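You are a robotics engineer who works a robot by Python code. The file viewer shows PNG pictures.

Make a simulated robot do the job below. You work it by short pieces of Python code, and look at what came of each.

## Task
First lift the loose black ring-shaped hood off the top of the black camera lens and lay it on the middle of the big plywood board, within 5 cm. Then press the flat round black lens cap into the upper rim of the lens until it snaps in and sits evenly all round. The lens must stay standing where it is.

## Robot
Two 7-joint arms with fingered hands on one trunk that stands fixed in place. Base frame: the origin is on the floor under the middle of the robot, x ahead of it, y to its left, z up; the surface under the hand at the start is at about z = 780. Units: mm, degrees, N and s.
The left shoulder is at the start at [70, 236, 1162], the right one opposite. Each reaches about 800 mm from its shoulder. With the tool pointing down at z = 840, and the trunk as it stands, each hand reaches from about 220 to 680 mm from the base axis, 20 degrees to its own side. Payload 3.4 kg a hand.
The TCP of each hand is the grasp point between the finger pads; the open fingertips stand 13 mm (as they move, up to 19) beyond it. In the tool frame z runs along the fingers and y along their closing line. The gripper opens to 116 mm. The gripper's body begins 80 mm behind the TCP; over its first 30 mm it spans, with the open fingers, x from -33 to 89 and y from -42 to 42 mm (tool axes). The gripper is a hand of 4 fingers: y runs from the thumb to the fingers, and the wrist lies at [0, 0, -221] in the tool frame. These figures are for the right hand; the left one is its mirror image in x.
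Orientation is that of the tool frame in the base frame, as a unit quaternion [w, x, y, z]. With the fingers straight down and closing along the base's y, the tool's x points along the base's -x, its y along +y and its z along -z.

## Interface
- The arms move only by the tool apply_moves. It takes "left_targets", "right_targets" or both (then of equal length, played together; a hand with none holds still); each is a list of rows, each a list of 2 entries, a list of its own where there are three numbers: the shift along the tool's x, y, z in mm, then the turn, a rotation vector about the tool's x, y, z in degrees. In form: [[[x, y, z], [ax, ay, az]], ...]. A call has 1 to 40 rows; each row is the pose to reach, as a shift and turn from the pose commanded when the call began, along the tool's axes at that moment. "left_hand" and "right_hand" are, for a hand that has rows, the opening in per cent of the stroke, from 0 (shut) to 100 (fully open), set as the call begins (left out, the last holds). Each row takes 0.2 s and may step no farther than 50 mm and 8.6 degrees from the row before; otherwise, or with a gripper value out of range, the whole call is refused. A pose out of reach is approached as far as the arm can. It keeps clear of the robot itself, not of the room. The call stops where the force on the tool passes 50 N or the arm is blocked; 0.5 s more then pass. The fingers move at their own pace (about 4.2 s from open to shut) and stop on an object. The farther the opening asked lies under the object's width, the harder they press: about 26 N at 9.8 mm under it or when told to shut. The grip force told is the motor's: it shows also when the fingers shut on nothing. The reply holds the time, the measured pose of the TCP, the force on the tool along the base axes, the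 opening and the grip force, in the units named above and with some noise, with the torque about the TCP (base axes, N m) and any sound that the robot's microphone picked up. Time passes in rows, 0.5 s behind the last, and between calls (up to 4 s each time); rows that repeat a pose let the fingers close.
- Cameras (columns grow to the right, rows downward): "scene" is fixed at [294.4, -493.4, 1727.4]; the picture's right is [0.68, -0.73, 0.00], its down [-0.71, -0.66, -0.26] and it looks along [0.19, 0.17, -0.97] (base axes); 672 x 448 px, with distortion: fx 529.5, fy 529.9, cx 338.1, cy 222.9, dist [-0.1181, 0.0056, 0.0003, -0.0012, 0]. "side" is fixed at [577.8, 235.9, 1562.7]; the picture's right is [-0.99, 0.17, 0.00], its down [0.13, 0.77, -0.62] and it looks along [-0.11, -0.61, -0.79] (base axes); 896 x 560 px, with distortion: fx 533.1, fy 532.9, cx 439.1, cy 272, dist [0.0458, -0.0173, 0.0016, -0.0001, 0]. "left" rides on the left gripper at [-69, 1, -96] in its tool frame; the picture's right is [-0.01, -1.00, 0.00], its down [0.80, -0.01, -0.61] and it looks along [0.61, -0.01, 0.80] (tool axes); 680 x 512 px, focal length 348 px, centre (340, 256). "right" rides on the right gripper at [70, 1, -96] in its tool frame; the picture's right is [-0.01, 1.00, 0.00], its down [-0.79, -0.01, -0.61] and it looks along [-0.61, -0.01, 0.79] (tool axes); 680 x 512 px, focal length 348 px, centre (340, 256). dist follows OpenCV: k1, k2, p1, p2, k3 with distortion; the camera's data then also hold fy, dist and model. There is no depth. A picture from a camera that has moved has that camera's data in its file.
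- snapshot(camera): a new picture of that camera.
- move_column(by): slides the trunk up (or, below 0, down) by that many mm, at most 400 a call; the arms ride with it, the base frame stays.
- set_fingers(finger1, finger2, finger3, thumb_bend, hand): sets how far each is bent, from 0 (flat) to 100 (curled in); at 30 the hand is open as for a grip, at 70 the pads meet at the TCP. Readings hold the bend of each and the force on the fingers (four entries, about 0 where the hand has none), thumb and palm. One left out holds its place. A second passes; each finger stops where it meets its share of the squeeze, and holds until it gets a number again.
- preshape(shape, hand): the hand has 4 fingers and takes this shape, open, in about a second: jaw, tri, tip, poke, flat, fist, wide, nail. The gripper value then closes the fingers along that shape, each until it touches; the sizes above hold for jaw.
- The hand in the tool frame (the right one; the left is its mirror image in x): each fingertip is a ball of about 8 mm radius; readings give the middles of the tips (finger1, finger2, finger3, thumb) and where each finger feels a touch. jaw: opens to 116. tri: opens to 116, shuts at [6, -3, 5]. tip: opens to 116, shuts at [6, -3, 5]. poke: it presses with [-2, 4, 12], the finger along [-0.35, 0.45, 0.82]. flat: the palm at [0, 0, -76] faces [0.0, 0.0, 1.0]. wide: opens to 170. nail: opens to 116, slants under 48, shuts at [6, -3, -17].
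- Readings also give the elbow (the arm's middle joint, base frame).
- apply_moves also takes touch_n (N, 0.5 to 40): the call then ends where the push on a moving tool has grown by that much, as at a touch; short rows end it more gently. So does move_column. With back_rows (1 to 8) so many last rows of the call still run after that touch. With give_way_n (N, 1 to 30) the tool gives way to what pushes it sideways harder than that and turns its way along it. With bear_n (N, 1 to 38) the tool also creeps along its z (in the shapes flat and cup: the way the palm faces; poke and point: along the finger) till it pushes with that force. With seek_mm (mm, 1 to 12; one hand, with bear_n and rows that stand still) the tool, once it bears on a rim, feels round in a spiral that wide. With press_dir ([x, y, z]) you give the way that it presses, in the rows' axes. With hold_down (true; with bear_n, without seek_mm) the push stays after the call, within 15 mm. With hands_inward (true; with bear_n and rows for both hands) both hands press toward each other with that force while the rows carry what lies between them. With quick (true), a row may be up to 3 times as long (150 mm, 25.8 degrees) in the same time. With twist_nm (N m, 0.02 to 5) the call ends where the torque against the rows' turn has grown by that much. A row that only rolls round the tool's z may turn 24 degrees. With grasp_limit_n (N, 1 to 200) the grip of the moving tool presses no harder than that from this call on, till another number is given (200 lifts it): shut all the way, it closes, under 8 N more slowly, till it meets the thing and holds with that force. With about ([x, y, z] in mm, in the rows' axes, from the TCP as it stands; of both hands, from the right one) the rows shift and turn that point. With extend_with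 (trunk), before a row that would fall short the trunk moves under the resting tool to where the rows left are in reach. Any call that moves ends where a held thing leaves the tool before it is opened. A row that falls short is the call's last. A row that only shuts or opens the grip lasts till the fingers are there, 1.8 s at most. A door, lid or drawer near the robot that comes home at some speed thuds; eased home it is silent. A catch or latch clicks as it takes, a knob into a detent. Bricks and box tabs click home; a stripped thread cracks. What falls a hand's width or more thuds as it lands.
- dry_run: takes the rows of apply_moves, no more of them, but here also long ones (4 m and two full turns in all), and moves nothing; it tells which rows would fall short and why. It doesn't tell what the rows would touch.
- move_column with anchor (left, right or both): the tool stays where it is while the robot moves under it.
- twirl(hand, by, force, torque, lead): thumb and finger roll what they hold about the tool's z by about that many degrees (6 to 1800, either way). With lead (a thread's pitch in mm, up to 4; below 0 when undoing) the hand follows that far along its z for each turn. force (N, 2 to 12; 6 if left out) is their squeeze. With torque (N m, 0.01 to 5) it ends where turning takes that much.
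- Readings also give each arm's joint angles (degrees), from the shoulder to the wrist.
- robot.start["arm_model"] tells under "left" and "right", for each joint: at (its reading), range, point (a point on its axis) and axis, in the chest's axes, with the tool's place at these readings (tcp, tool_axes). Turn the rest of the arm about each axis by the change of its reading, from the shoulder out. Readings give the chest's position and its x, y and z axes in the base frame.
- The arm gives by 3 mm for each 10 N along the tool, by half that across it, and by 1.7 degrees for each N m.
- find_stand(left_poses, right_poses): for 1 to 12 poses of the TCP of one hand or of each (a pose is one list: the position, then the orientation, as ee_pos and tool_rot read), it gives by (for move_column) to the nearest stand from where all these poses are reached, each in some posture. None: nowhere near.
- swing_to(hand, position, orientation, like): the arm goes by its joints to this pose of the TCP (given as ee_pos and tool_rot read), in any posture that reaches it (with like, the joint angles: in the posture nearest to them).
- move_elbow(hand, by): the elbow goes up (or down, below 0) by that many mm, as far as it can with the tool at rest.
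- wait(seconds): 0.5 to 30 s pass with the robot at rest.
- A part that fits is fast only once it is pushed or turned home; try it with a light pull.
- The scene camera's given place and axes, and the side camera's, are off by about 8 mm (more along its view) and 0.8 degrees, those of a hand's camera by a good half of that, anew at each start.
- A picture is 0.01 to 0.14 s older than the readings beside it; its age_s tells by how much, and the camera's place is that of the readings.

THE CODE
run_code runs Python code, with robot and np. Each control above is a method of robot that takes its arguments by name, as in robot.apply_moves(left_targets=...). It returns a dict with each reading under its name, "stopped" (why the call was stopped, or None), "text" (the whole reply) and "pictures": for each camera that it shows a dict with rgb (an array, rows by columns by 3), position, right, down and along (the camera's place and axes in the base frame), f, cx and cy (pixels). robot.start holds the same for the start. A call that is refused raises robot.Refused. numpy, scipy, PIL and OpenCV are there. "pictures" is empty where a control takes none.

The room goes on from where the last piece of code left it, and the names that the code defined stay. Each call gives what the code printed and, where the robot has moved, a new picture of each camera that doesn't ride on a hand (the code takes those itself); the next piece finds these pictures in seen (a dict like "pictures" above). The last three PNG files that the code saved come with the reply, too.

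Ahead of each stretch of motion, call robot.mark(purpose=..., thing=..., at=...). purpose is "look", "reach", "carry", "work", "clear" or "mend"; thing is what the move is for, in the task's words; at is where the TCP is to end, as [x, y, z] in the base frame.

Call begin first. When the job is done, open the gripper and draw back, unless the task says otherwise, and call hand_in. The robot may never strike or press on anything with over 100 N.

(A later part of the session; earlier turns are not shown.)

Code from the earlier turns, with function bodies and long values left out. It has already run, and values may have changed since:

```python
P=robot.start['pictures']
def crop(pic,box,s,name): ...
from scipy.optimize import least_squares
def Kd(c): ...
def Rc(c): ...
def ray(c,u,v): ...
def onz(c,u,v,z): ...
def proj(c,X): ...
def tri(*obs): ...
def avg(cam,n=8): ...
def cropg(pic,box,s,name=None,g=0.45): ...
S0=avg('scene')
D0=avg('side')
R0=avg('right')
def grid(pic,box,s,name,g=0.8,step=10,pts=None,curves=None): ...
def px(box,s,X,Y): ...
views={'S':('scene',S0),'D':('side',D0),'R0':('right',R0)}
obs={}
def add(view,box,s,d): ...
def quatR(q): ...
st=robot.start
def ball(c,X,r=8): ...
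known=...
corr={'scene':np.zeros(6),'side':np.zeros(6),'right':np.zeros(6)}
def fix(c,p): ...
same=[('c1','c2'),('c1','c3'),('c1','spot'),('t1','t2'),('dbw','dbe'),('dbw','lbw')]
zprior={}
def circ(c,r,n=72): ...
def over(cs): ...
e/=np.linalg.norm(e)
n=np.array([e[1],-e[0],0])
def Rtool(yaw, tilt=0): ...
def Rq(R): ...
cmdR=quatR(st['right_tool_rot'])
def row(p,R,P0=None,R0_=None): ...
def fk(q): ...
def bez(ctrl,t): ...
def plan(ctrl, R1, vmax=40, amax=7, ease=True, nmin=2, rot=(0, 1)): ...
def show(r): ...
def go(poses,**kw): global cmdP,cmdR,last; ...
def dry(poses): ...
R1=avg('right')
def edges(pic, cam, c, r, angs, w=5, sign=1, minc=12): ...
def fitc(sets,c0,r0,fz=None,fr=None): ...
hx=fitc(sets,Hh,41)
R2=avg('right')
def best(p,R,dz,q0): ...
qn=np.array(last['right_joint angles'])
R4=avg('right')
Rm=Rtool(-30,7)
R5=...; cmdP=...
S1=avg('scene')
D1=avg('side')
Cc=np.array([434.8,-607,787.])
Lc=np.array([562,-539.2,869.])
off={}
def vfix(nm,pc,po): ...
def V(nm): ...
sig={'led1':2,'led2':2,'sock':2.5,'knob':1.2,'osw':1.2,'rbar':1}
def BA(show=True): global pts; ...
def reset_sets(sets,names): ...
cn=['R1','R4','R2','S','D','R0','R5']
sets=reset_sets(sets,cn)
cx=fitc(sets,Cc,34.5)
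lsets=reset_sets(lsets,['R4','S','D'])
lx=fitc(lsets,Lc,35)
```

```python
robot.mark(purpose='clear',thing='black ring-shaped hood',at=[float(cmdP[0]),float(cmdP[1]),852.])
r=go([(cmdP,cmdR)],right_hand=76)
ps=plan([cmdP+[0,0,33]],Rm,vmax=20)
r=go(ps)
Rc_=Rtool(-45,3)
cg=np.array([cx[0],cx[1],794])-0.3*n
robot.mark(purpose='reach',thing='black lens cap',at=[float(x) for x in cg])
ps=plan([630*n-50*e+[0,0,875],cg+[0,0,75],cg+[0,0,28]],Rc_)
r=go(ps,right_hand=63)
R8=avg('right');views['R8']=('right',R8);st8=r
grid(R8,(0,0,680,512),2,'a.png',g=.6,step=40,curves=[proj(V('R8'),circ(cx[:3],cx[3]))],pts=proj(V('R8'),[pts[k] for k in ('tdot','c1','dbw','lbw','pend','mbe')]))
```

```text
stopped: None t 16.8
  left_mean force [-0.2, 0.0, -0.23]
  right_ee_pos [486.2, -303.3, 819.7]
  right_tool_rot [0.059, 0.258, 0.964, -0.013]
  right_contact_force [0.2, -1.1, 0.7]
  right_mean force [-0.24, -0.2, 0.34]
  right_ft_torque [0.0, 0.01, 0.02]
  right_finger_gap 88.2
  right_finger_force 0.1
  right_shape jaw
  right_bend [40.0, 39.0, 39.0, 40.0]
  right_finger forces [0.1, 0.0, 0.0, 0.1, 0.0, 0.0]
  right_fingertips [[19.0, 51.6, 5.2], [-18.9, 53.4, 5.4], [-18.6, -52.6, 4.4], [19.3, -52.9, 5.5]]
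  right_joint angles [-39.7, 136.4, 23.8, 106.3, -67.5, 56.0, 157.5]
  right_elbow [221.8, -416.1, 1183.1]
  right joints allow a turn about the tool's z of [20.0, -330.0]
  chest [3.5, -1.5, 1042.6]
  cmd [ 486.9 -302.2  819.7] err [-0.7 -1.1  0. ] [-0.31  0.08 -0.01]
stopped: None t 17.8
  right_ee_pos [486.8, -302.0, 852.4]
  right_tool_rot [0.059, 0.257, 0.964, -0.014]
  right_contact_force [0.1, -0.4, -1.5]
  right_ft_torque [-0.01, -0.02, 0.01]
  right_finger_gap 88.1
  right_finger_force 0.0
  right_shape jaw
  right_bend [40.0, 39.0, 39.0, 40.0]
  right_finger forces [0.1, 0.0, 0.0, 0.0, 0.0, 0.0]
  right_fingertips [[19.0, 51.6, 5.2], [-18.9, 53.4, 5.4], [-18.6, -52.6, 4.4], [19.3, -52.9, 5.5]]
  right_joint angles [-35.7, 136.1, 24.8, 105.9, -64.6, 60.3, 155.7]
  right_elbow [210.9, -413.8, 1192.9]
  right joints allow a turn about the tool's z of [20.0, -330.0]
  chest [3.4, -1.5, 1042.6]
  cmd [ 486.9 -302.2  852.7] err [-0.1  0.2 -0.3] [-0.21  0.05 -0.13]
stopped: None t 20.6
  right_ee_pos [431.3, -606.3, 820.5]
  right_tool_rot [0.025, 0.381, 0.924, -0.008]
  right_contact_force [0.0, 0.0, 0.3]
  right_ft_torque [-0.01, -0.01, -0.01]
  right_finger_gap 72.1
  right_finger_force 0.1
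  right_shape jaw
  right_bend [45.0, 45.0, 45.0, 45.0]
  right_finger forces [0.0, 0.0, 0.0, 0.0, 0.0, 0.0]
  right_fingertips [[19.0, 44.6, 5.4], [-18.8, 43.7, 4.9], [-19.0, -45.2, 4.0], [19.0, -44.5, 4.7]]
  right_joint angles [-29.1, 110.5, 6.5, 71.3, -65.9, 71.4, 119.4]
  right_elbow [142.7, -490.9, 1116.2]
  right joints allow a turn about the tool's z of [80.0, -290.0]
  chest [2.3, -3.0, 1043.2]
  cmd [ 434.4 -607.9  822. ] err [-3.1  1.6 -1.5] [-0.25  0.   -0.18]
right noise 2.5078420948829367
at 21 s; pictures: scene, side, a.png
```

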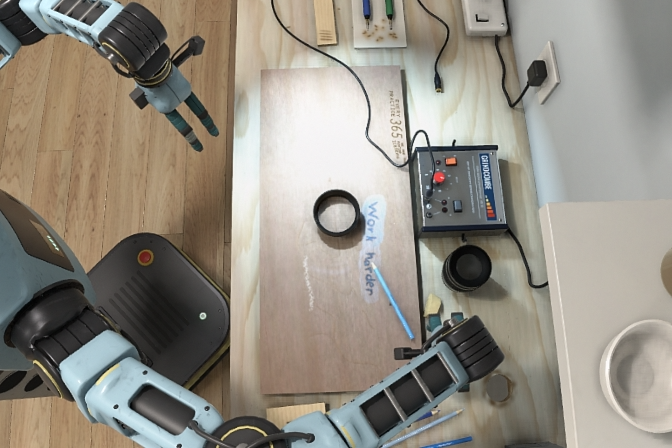

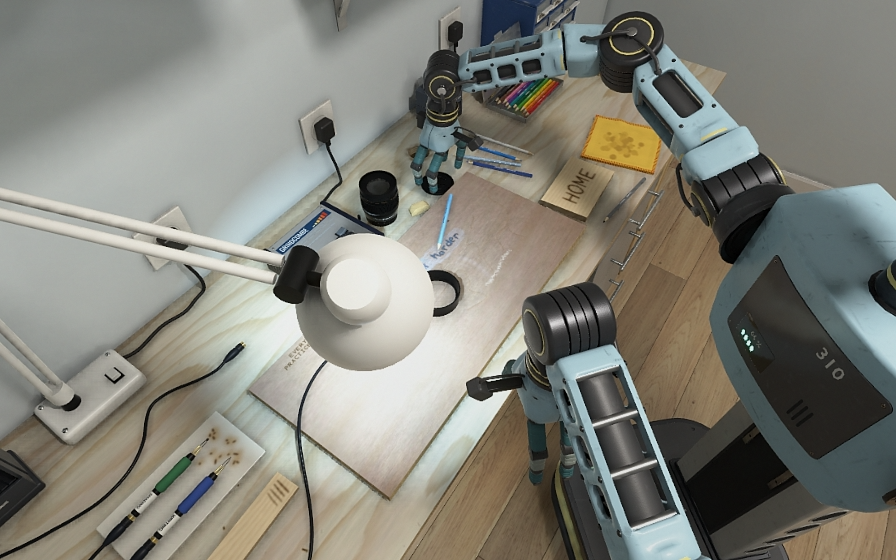

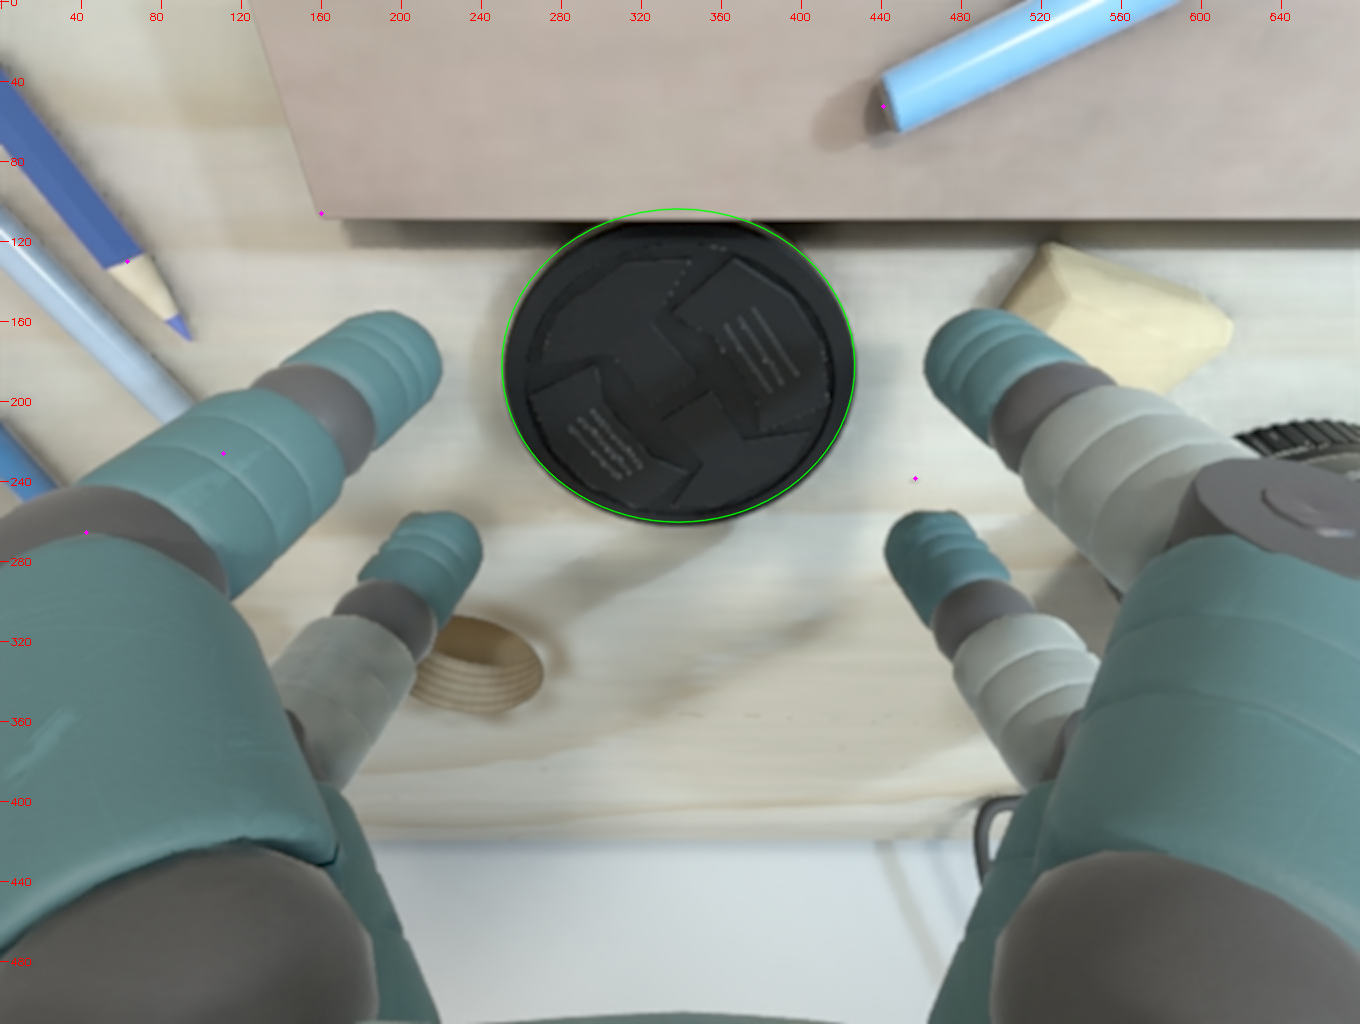

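```python
add('R8',(0,0),2,dict(c1=(322,218),dbw=(125,261),pend=(891,104)))
BA(show=('spot','c1','tdot','dbw'))
E8=edges(R8,V('R8'),cx[:3],cx[3],np.arange(-170,80,4),w=5)
sets=reset_sets(sets,cn)[:7]+[(V('R8'),E8)]; cn=cn[:7]+['R8']; cx=fitc(sets,Cc,35)
cxh=fitc([sets[i] for i in (0,1,2,5,6,7)],Cc,35)
c8=fitc([(fix(R8,corr['right']),E8)],Cc,35,fr=cxh[3])
camT=quatR(st['right_tool_rot']).T@(np.array(P['right']['position'])-np.array(st['right_ee_pos']))
RcT=Rc(P['right'])@quatR(st['right_tool_rot'])
def tcp_of(c):
    R=Rc(c).T@RcT; return np.array(c['position'])-R@camT,R
print(camT,tcp_of(R8)[0],st8['right_ee_pos'])
# check of the camera mount: hood centre in the tool frame while gripped
E4=edges(R4,fix(R4,corr['right']),hx[:3]+[.7,1.1,33],41.5,np.arange(-100,10,3),w=6)
c=fix(R4,corr['right']);E4=np.vstack([E4,[px((0,0),2,683,259),px((0,0),2,413,460),px((0,0),2,954,455),px((0,0),2,560,281),px((0,0),2,800,279)]])
h4=fitc([(c,E4)],hx[:3]+[0,0,33],41.4,fr=41.4);p4,Rt=tcp_of(R4);print('hood axis at tip height, tool',Rt.T@(np.r_[h4[:2],p4[2]-5]-p4))
grid(R8,(235,90,445,280),5,'a.png',g=.45,step=20,pts=E8)
```

```text
scene [-6.69 -3.29  0.62 -0.46 -0.22  0.05] [2.77 2.62 1.6  0.18 0.19 0.11]
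side [ 0.77 -2.1  -0.98  0.01 -0.   -0.1 ] [2.06 2.24 2.28 0.16 0.13 0.14]
right [ 0.45  2.63  4.64  0.04 -0.2   0.24] [0.84 0.88 1.09 0.15 0.15 0.14]
R0 [ 0.24  0.53  0.55 -0.01 -0.01 -0.03]
R1 [ 0.55  0.06  0.25  0.02 -0.02 -0.02]
R2 [-0.16  1.59 -0.02 -0.01 -0.05  0.03]
R4 [-1.23 -1.1  -0.06 -0.01  0.06  0.01]
R5 [-0.2  -0.2   0.24  0.    0.02  0.04]
R6 [ 0.33  0.18  0.11  0.   -0.03  0.  ]
R8 [-0.11 -0.26 -0.6  -0.    0.   -0.01]
spot [ 435.2 -482.1  799.7] [0.8 0.9 1.5]
dbw [ 345.7 -659.2  786.4] [0.9 1.2 1.7]
c1 [ 368.7 -619.9  799.6] [0.9 1.1 1.5]
tdot [ 492.1 -587.3  782.5] [1.  1.2 2.4]
cost 25.332617944613137 [('R0', 'known', array([-3.4,  0.7])), ('R0', 'known', array([-3.3,  0.5])), ('R0', 'known', array([ 1.6, -1.5])), ('R0', 'known', array([5.1, 2.6]))]
fit [ 434.75 -608.01  787.59   35.26] med res 0.26 n,e 737.2 -123.5 208
fit [ 434.61 -608.06  787.52   35.27] med res 0.28 n,e 737.1 -123.6 151
fit [ 434.94 -608.07  788.54   35.27] med res 0.03 n,e 737.4 -123.4 65
[ 70.19086082  -0.40913918 -95.36081828] [ 432.81413407 -605.61701988  821.35759043] [431.3, -606.3, 820.5]
fit [ 562.62 -534.64  925.8    41.4 ] med res 0.08 n,e 775.9 18.8 43
hood axis at tip height, tool [-0.20871849 -0.01590329  5.06279892]
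at 21 s; pictures: a.png
```

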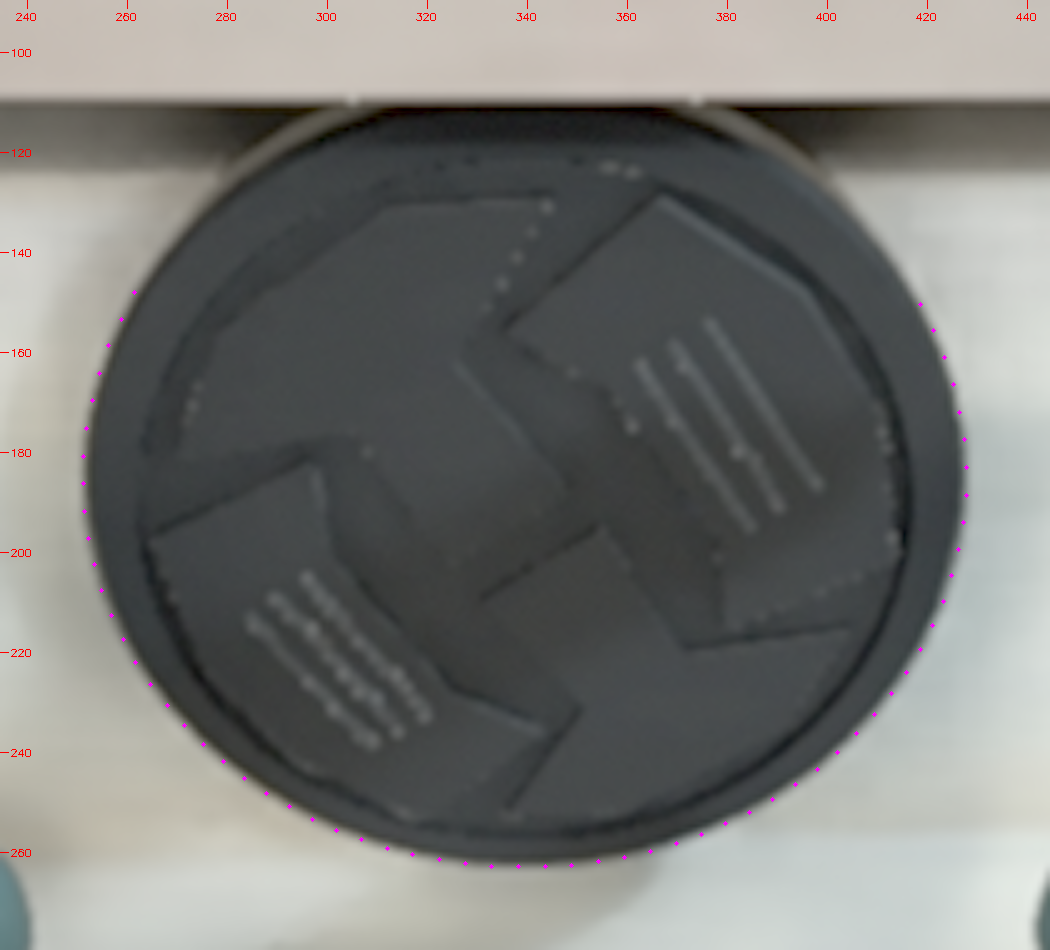

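```python
d=np.r_[c8[:2]-tcp_of(R8)[0][:2],0]+0.5*n; print(d)
b=cmdP.copy()
ps=[(b+d*k+[0,0,-z],Rc_) for k,z in [(.4,4),(.8,9),(1,14),(1,19),(1,22),(1,24),(1,25.5),(1,27),(1,28.5),(1,30),(1,31.5)]]
r=go(ps,touch_n=3)
R9=avg('right');views['R9']=('right',R9)
grid(R9,(0,0,680,512),2,'a.png',g=.6,step=40,curves=[proj(V('R9'),circ(cx[:3],cx[3]))],pts=proj(V('R9'),[pts[k] for k in ('tdot','c1','dbw','lbw','pend','mbe')]))
D9=avg('side',3); grid(D9,(395,140,485,225),10,'b.png',g=.6)
```

```text
[ 2.476411   -2.80677329  0.        ]
stopped: stopped in row 11 (right hand): the force on the tool changed by as much as was asked; the commanded pose now lies on the row's line, as far along as the tool got t 23.6
  right_ee_pos [436.5, -611.4, 793.9]
  right_tool_rot [0.025, 0.381, 0.924, -0.01]
  right_contact_force [-0.7, -0.4, 1.3]
  right_ft_torque [-0.01, 0.01, -0.04]
  right_finger_gap 72.3
  right_finger_force 0.0
  right_shape jaw
  right_bend [45.0, 45.0, 45.0, 45.0]
  right_finger forces [0.6, 0.0, 0.1, 0.0, 0.5, 0.0]
  right_fingertips [[18.3, 44.9, 5.3], [-18.8, 43.7, 4.9], [-19.0, -45.2, 4.0], [18.8, -45.3, 5.0]]
  right_touch [[23.3, 48.5, 13.5], None, None, [23.8, -48.8, 13.3]]
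  right_joint angles [-37.6, 111.5, 9.4, 68.4, -63.1, 67.2, 117.6]
  right_elbow [154.5, -489.3, 1109.3]
  right joints allow a turn about the tool's z of [60.0, -290.0]
  stopped in row 11 (right hand) the force on the tool changed by as much as was asked; the commanded pose now lies on the row's line, as far along as the tool got
  chest [2.2, -2.9, 1043.2]
  cmd [ 436.5 -611.4  793.9] err [0. 0. 0.] [-0.04 -0.09 -0.18]
right noise 2.646784046906812
side noise 0.5376954855997412
at 24 s; pictures: scene, side, a.png, b.png
```

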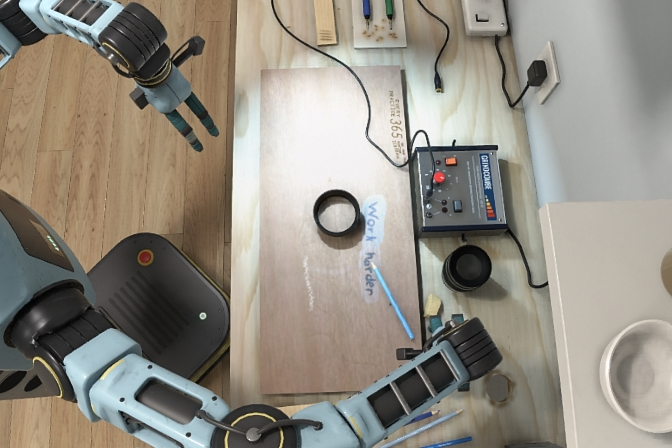

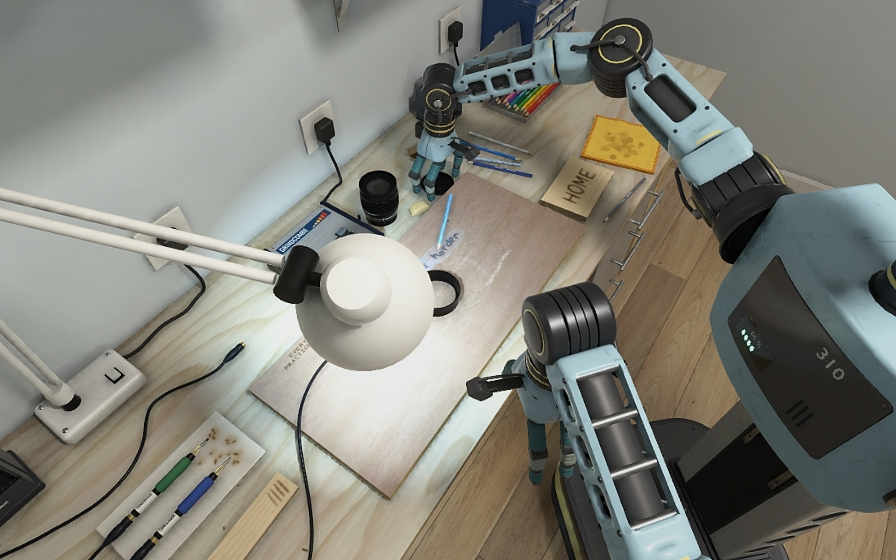

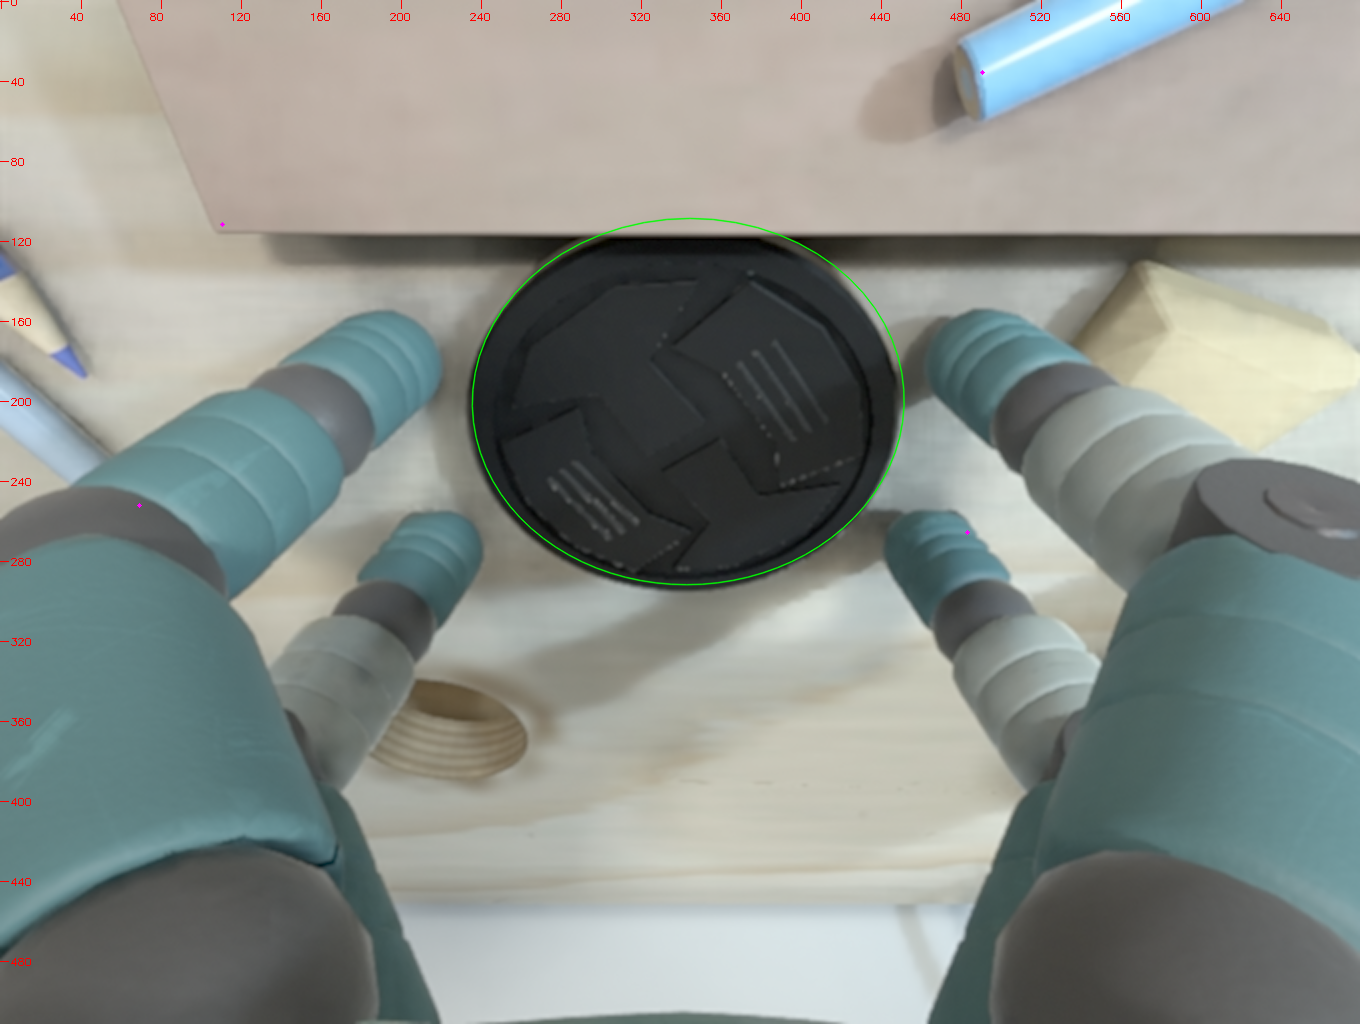

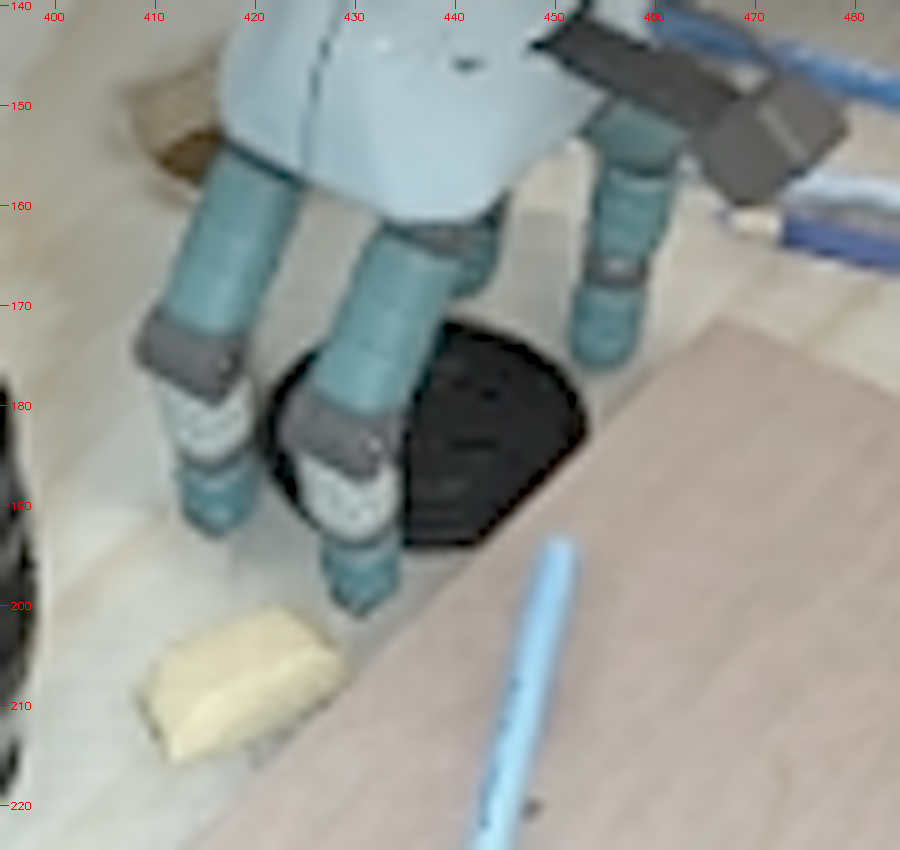

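```python
def capfit(pic,c0,angs,r=35.27,w=6):
    c=fix(pic,corr['right']);E=edges(pic,c,c0,r,angs,w=w);x=fitc([(c,E)],c0,r,fr=r)
    E=edges(pic,c,x[:3],r,angs,w=2.5);x=fitc([(c,E)],x[:3],r,fr=r)
    p,Rt=tcp_of(pic);print('  in tool',(Rt.T@(x[:3]-p)).round(2),'tcp',p.round(1));return x,E
c9,E9=capfit(R9,cx[:3],np.arange(-170,80,4))
r=go([(cmdP,cmdR)],right_hand=40,grasp_limit_n=8)
R10=avg('right');views['R10']=('right',R10)
c10,E10=capfit(R10,cx[:3],np.r_[np.arange(-90,0,3),np.arange(-145,-124,3),np.arange(35,56,3)])
grid(R10,(140,60,540,360),3,'a.png',g=.6,step=40,pts=E10,curves=[proj(fix(R9,corr['right']),circ(c9[:3],c9[3]))])
```

```text
fit [ 434.83 -609.23  788.37   35.27] med res 0.06 n,e 738.1 -124.3 65
fit [ 434.85 -609.24  788.36   35.27] med res 0.07 n,e 738.1 -124.3 65
  in tool [3.82 0.2  5.68] tcp [ 437.2 -611.9  794.2]
stopped: None t 24.6
  left_mean force [0.05, 0.09, 0.03]
  right_ee_pos [436.2, -611.2, 793.6]
  right_tool_rot [0.026, 0.381, 0.924, -0.01]
  right_contact_force [0.0, 1.0, 2.8]
  right_mean force [0.03, 0.01, 1.79]
  right_ft_torque [-0.04, 0.01, -0.02]
  right_finger_gap 55.5
  right_finger_force 7.6
  right_shape jaw
  right_bend [50.0, 52.0, 52.0, 50.0]
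  right_finger forces [6.4, 4.7, 4.6, 0.0, 5.9, 0.0]
  right_fingertips [[18.6, 37.9, 4.8], [-18.5, 34.7, 3.9], [-18.8, -34.0, 4.1], [18.9, -36.4, 3.4]]
  right_touch [[16.4, 32.0, 5.9], [-16.9, 30.5, 8.0], [-16.1, -29.5, 8.1], [16.5, -31.2, 6.5]]
  right_joint angles [-37.2, 111.4, 9.3, 68.7, -63.3, 67.1, 117.7]
  right_elbow [154.5, -489.3, 1109.3]
  right joints allow a turn about the tool's z of [60.0, -290.0]
  chest [2.0, -2.5, 1043.3]
  cmd [ 436.5 -611.4  793.9] err [-0.3  0.2 -0.3] [-0.09 -0.19 -0.18]
right noise 5.672273729422341
fit [ 436.37 -608.7   788.59   35.27] med res 0.08 n,e 738.8 -122.8 46
fit [ 436.33 -608.69  788.63   35.27] med res 0.06 n,e 738.8 -122.8 46
  in tool [2.37 0.55 6.57] tcp [ 437.4 -610.5  795.3]
at 25 s; pictures: scene, side, a.png
```

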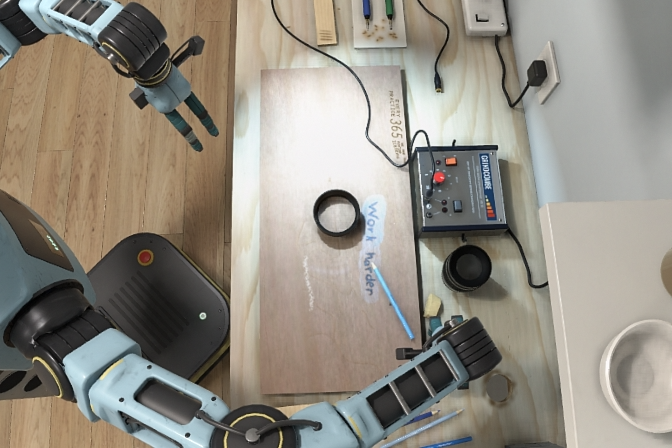

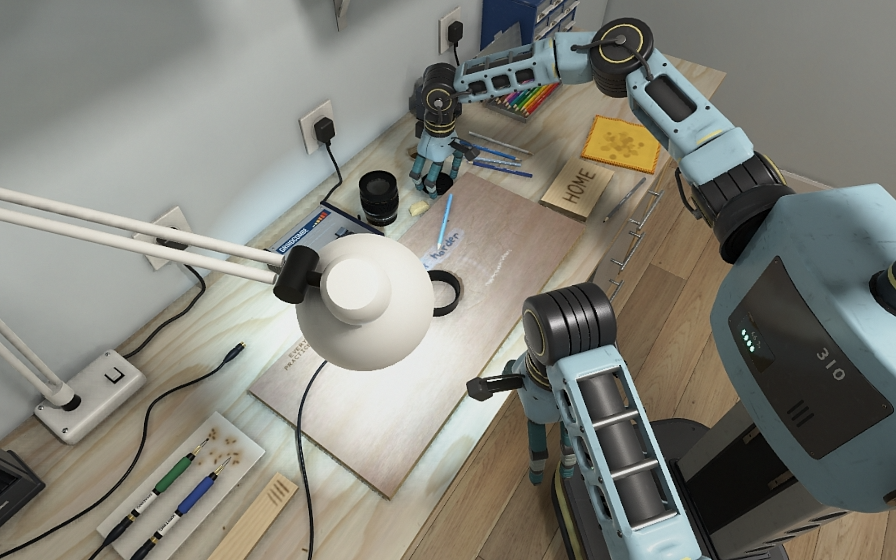

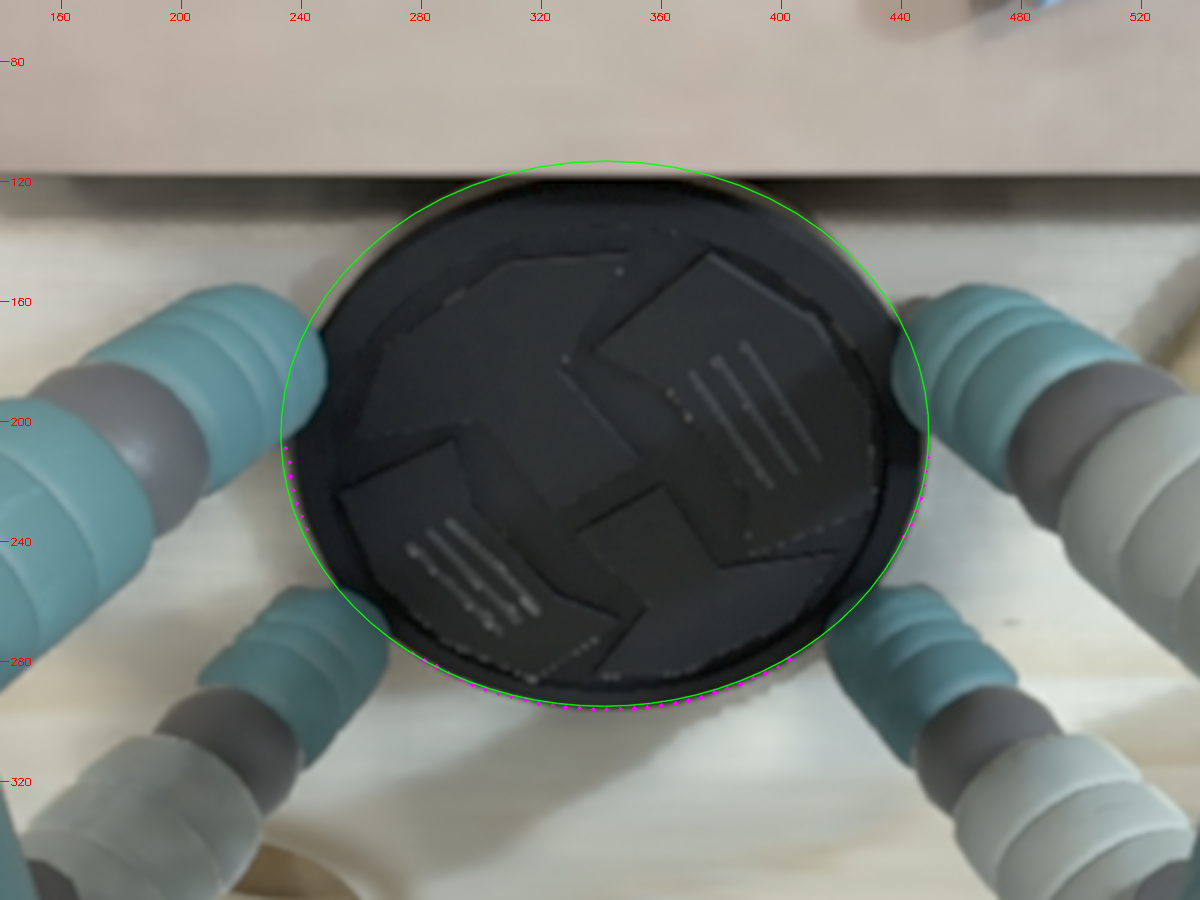

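```python
capT=np.array([2.6,0.4,6.3])
L=np.array([562.4,-539.2,868.3])
hov=np.r_[(L-Rc_@capT)[:2],903]; print(hov)
robot.mark(purpose='carry',thing='black lens cap',at=[float(hov[0]),float(hov[1]),878.])
b=cmdP.copy()
ps0=[(b+[0,0,z],Rc_) for z in (4,12,22)]
cmdP=ps0[-1][0]
t=np.linspace(0,1,400);c=bez([cmdP,b+[0,0,125],hov-70*e-20*n+[0,0,12],hov],t);s=np.r_[0,np.cumsum(np.linalg.norm(np.diff(c,axis=0),axis=1))]
w_=np.array([14,19,23,25,25,25,23,19,14,9,4.]);u=np.cumsum(w_)/w_.sum()
ps=ps0+[(np.array([np.interp(x*s[-1],s,c[:,i]) for i in range(3)]),Rc_) for x in u]
cmdP=b
print([(round(p@e),round(p[2])) for p,_ in ps])
d=robot.dry_run(right_targets=[row(p,R) for p,R in ps])['text']; print(d)
if d.startswith('every'):
    r=go(ps)
    R11=avg('right',10);views['R11']=('right',R11)
    grid(R11,(0,0,680,512),2,'a.png',g=.6,step=40,curves=[proj(V('R11'),circ(lx[:3],lx[3]))],pts=proj(V('R11'),[pts[k] for k in ('tdot','led1','led2','wsock')]))
    D11=avg('side',4); grid(D11,(335,135,425,230),10,'b.png',g=.6)
```

```text
[ 563.71997056 -541.08565598  903.        ]
[(-125, 798), (-125, 806), (-125, 816), (-124, 830), (-122, 850), (-114, 872), (-99, 892), (-77, 904), (-53, 909), (-30, 909), (-11, 907), (2, 905), (11, 904), (15, 903)]
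every row is in reach
right fingertips at the last pose, as now bent (base frame): [[576.0, -501.0, 896.0], [601.0, -529.0, 899.0], [552.0, -578.0, 899.0], [524.0, -552.0, 897.0]]
stopped: stopped in row 5 (right hand): the held thing left the tool; the commanded pose is now the measured one t 26.1
  right_ee_pos [437.7, -608.8, 843.8]
  right_tool_rot [0.026, 0.381, 0.924, -0.01]
  right_contact_force [0.6, 1.0, -0.2]
  right_ft_torque [0.01, 0.02, 0.04]
  right_finger_gap 45.9
  right_finger_force 0.0
  right_shape jaw
  right_bend [54.0, 54.0, 54.0, 54.0]
  right_finger forces [0.0, 0.0, 0.1, 0.0, 0.0, 0.0]
  right_fingertips [[18.2, 30.7, 3.5], [-18.1, 30.9, 4.9], [-19.1, -30.9, 3.6], [19.5, -31.4, 4.3]]
  right_joint angles [-29.5, 113.0, 7.5, 68.6, -63.5, 73.5, 117.9]
  right_elbow [151.0, -484.4, 1124.9]
  right joints allow a turn about the tool's z of [60.0, -290.0]
  stopped in row 5 (right hand) the held thing left the tool; the commanded pose is now the measured one
  chest [2.3, -2.8, 1043.2]
  cmd [ 437.7 -608.8  843.8] err [0. 0. 0.] [-0.09 -0.19 -0.18]
right noise 4.769035678167153
side noise 0.6027184025020267
at 26 s; pictures: scene, side, a.png, b.png
```

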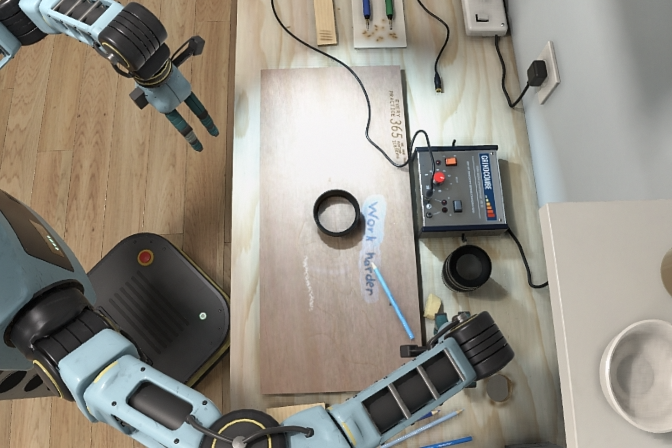

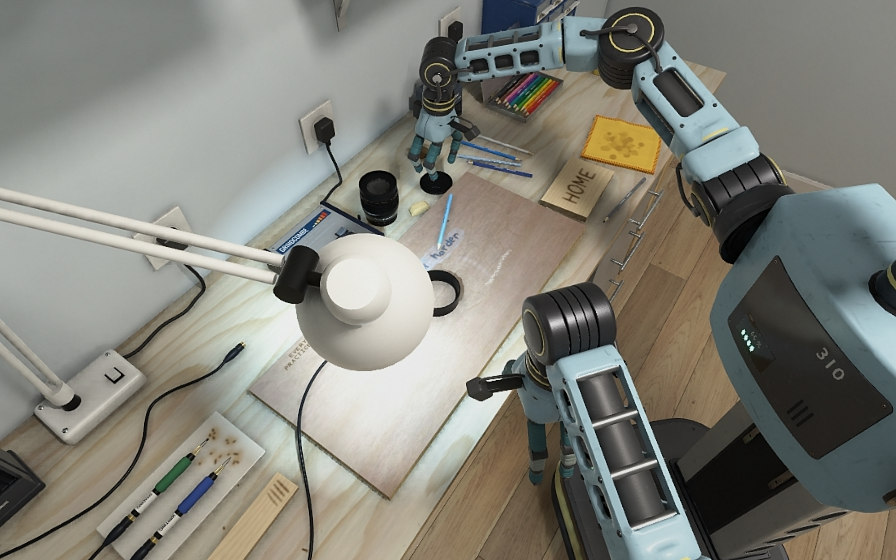

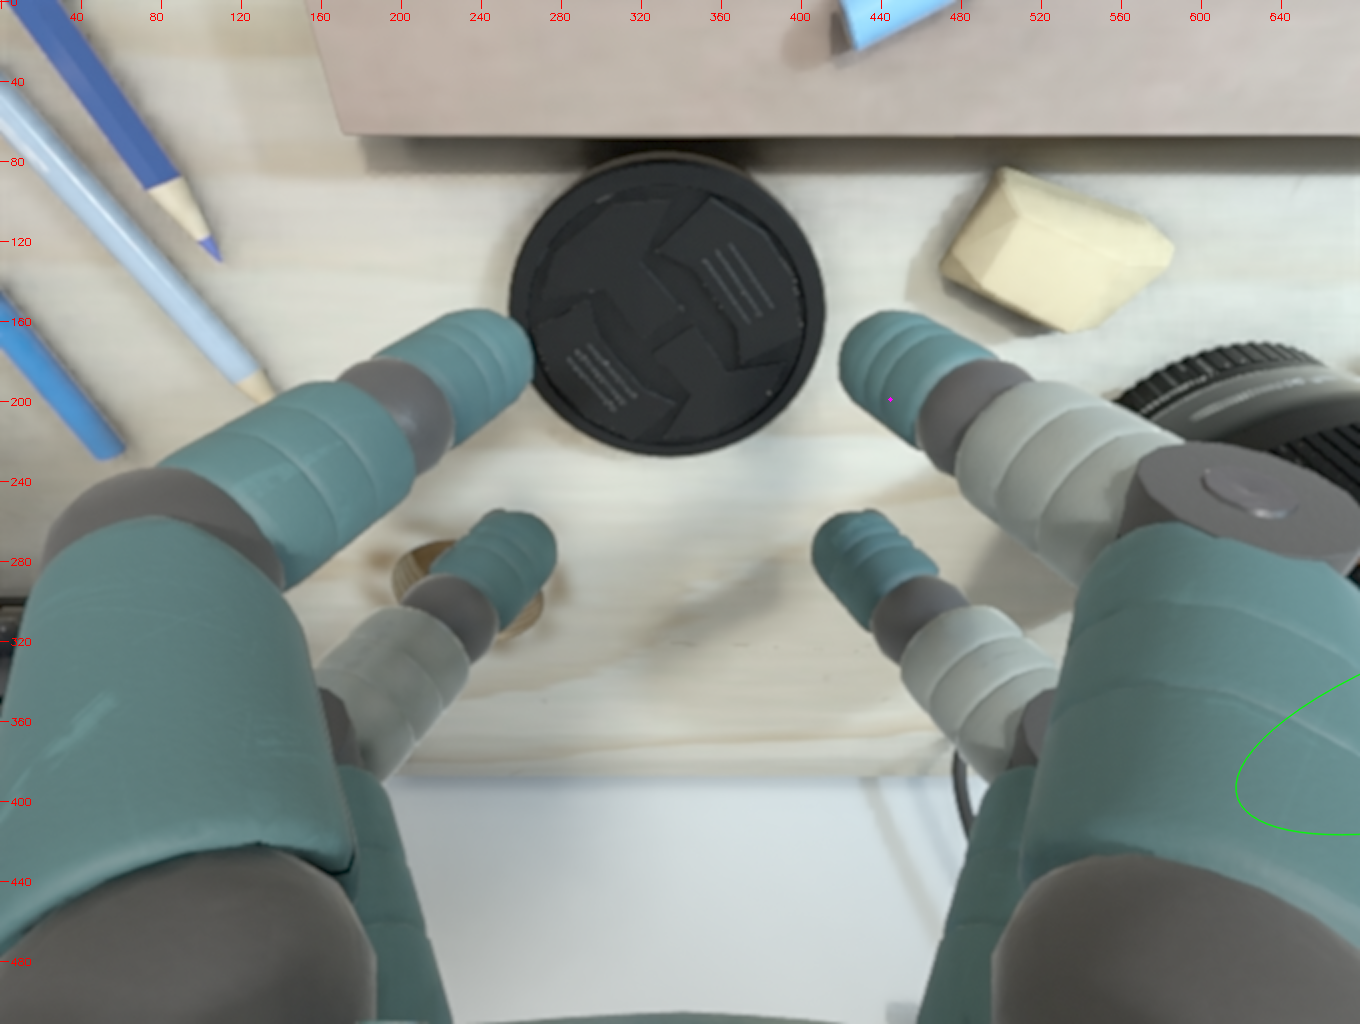

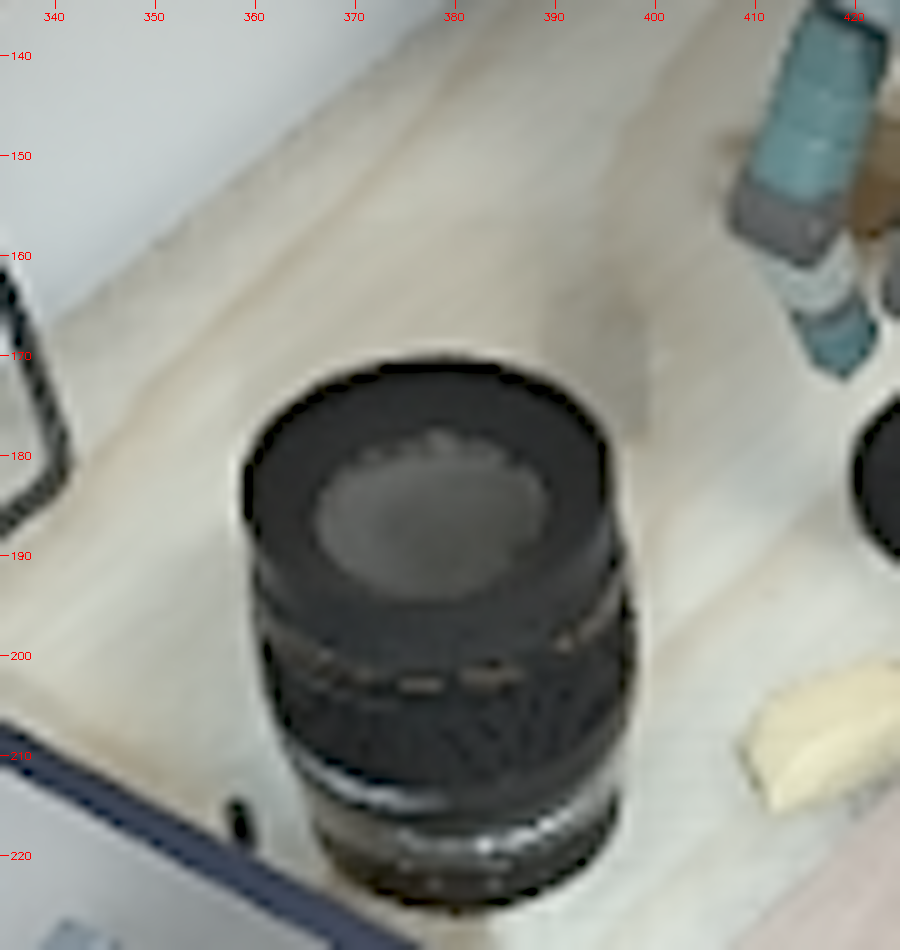

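```python
c11,E11=capfit(R11,np.array([436.5,-610,787.5]),np.r_[np.arange(-105,80,4),np.arange(-175,-140,4)],w=7)
Rv=Rtool(-45,0)
d=np.r_[c11[:2]-tcp_of(R11)[0][:2],0]; print(d)
robot.mark(purpose='mend',thing='black lens cap',at=[float(c11[0]),float(c11[1]),793.])
b=cmdP.copy()
ps=plan([b+d+[0,0,-15],np.r_[(b+d)[:2],806]],Rv,vmax=10)
r=go(ps,right_hand=61)
R12=avg('right');views['R12']=('right',R12)
c12,E12=capfit(R12,c11[:3],np.arange(-170,80,4),w=8)
grid(R12,(0,0,680,512),2,'a.png',g=.6,step=40,pts=E12)
```

```text
fit [ 437.23 -611.18  788.6    35.27] med res 0.03 n,e 741.2 -124.0 58
fit [ 437.24 -611.18  788.6    35.27] med res 0.0 n,e 741.2 -124.0 58
  in tool [ 2.97 -3.2  55.67] tcp [ 439.3 -608.9  844.4]
[-2.06638972 -2.22907267  0.        ]
stopped: None t 27.5
  right_ee_pos [437.3, -612.5, 806.1]
  right_tool_rot [0.001, 0.38, 0.925, 0.001]
  right_contact_force [0.2, -0.2, -0.1]
  right_ft_torque [-0.03, 0.0, -0.01]
  right_finger_gap 70.0
  right_finger_force 0.0
  right_shape jaw
  right_bend [46.0, 46.0, 46.0, 45.0]
  right_finger forces [0.1, 0.1, 0.0, 0.0, 0.0, 0.1]
  right_fingertips [[19.2, 43.2, 4.3], [-18.9, 43.5, 5.0], [-19.2, -42.8, 4.8], [19.5, -44.1, 5.1]]
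  right_joint angles [-41.2, 114.1, 11.6, 63.3, -58.0, 71.3, 113.9]
  right_elbow [166.4, -480.5, 1111.9]
  right joints allow a turn about the tool's z of [60.0, -290.0]
  chest [2.4, -3.0, 1043.2]
  cmd [ 435.6 -611.   806. ] err [ 1.7 -1.5  0.1] [-0.15 -0.06 -0.33]
right noise 4.415066387835501
fit [ 436.43 -611.41  788.75   35.27] med res 0.03 n,e 740.8 -124.7 65
fit [ 436.44 -611.42  788.74   35.27] med res 0.04 n,e 740.8 -124.7 65
  in tool [ 1.01  0.19 18.25] tcp [ 437.  -612.3  807. ]
at 28 s; pictures: scene, side, a.png
```

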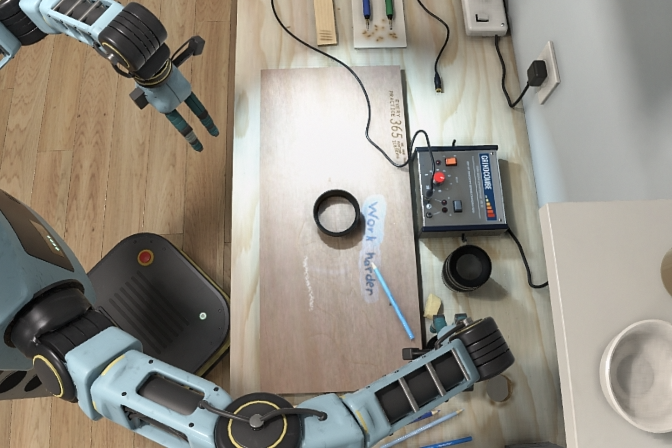

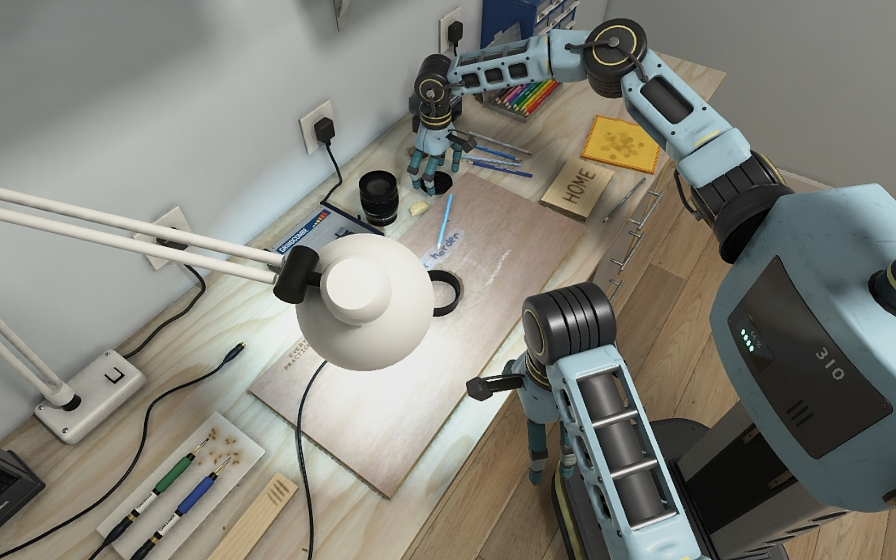

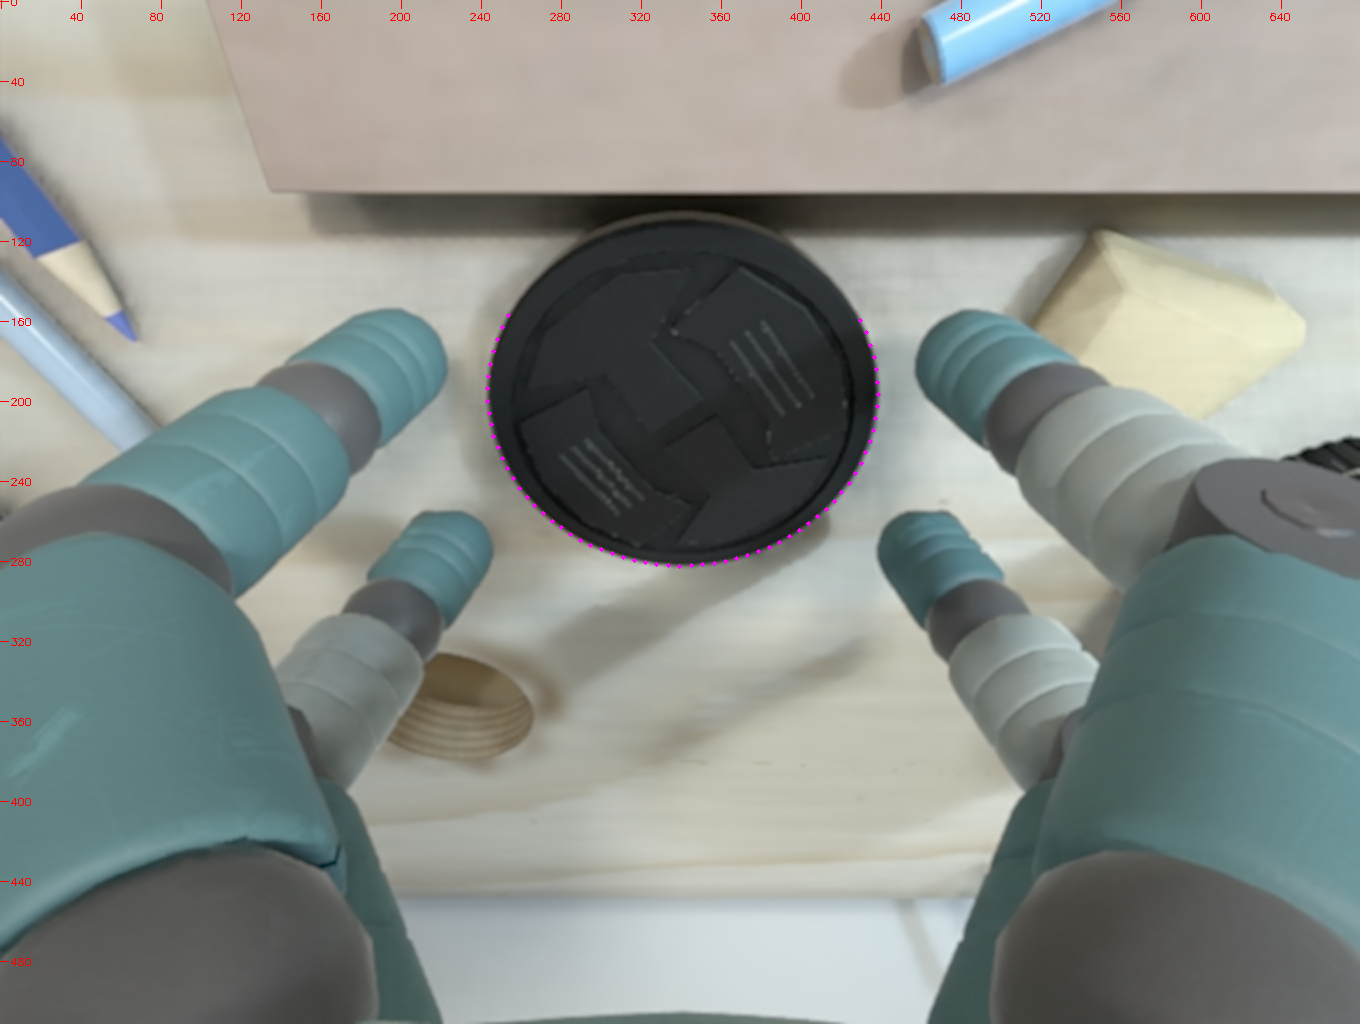

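```python
b=cmdP.copy()
ps=[(b-0.8*n+[0,0,-z],Rv) for z in (2,4,4,4,4,4,4,4)]
r=go(ps,bear_n=7)
R13=avg('right',4)
c13,E13=capfit(R13,c12[:3],np.arange(-170,80,4),w=6)
grid(R13,(140,60,540,360),3,'a.png',g=.6,step=40,pts=E13)
```

```text
stopped: None t 29.5
  left_mean force [-0.02, 0.24, -0.1]
  right_ee_pos [434.9, -610.8, 791.4]
  right_tool_rot [0.001, 0.38, 0.925, -0.001]
  right_contact_force [-0.3, 1.0, 7.2]
  right_mean force [0.61, -0.06, 4.16]
  right_ft_torque [-0.12, 0.15, -0.04]
  right_finger_gap 70.0
  right_finger_force 0.0
  right_shape jaw
  right_bend [46.0, 46.0, 46.0, 46.0]
  right_finger forces [0.7, 1.5, 2.2, 0.0, 3.2, 0.0]
  right_fingertips [[19.2, 43.2, 4.3], [-18.6, 43.7, 4.3], [-19.2, -42.8, 4.8], [19.5, -44.1, 5.1]]
  right_touch [[18.6, 47.0, 13.4], [-17.8, 48.1, 13.1], [-18.2, -46.0, 12.9], [17.7, -48.0, 12.7]]
  right_joint angles [-44.2, 114.3, 12.2, 62.9, -57.0, 69.3, 113.5]
  right_elbow [172.4, -479.7, 1108.0]
  right joints allow a turn about the tool's z of [60.0, -290.0]
  chest [2.4, -1.3, 1042.3]
  cmd [ 434.9 -610.8  791.4] err [0. 0. 0.] [ 0.06 -0.15 -0.33]
right noise 3.407058011932715
fit [ 435.98 -611.54  787.72   35.27] med res 0.06 n,e 740.5 -125.1 64
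fit [ 435.97 -611.53  787.72   35.27] med res 0.06 n,e 740.5 -125.1 64
  in tool [-0.15 -0.32  4.59] tcp [ 436.1 -611.2  792.3]
at 30 s; pictures: scene, side, a.png
```

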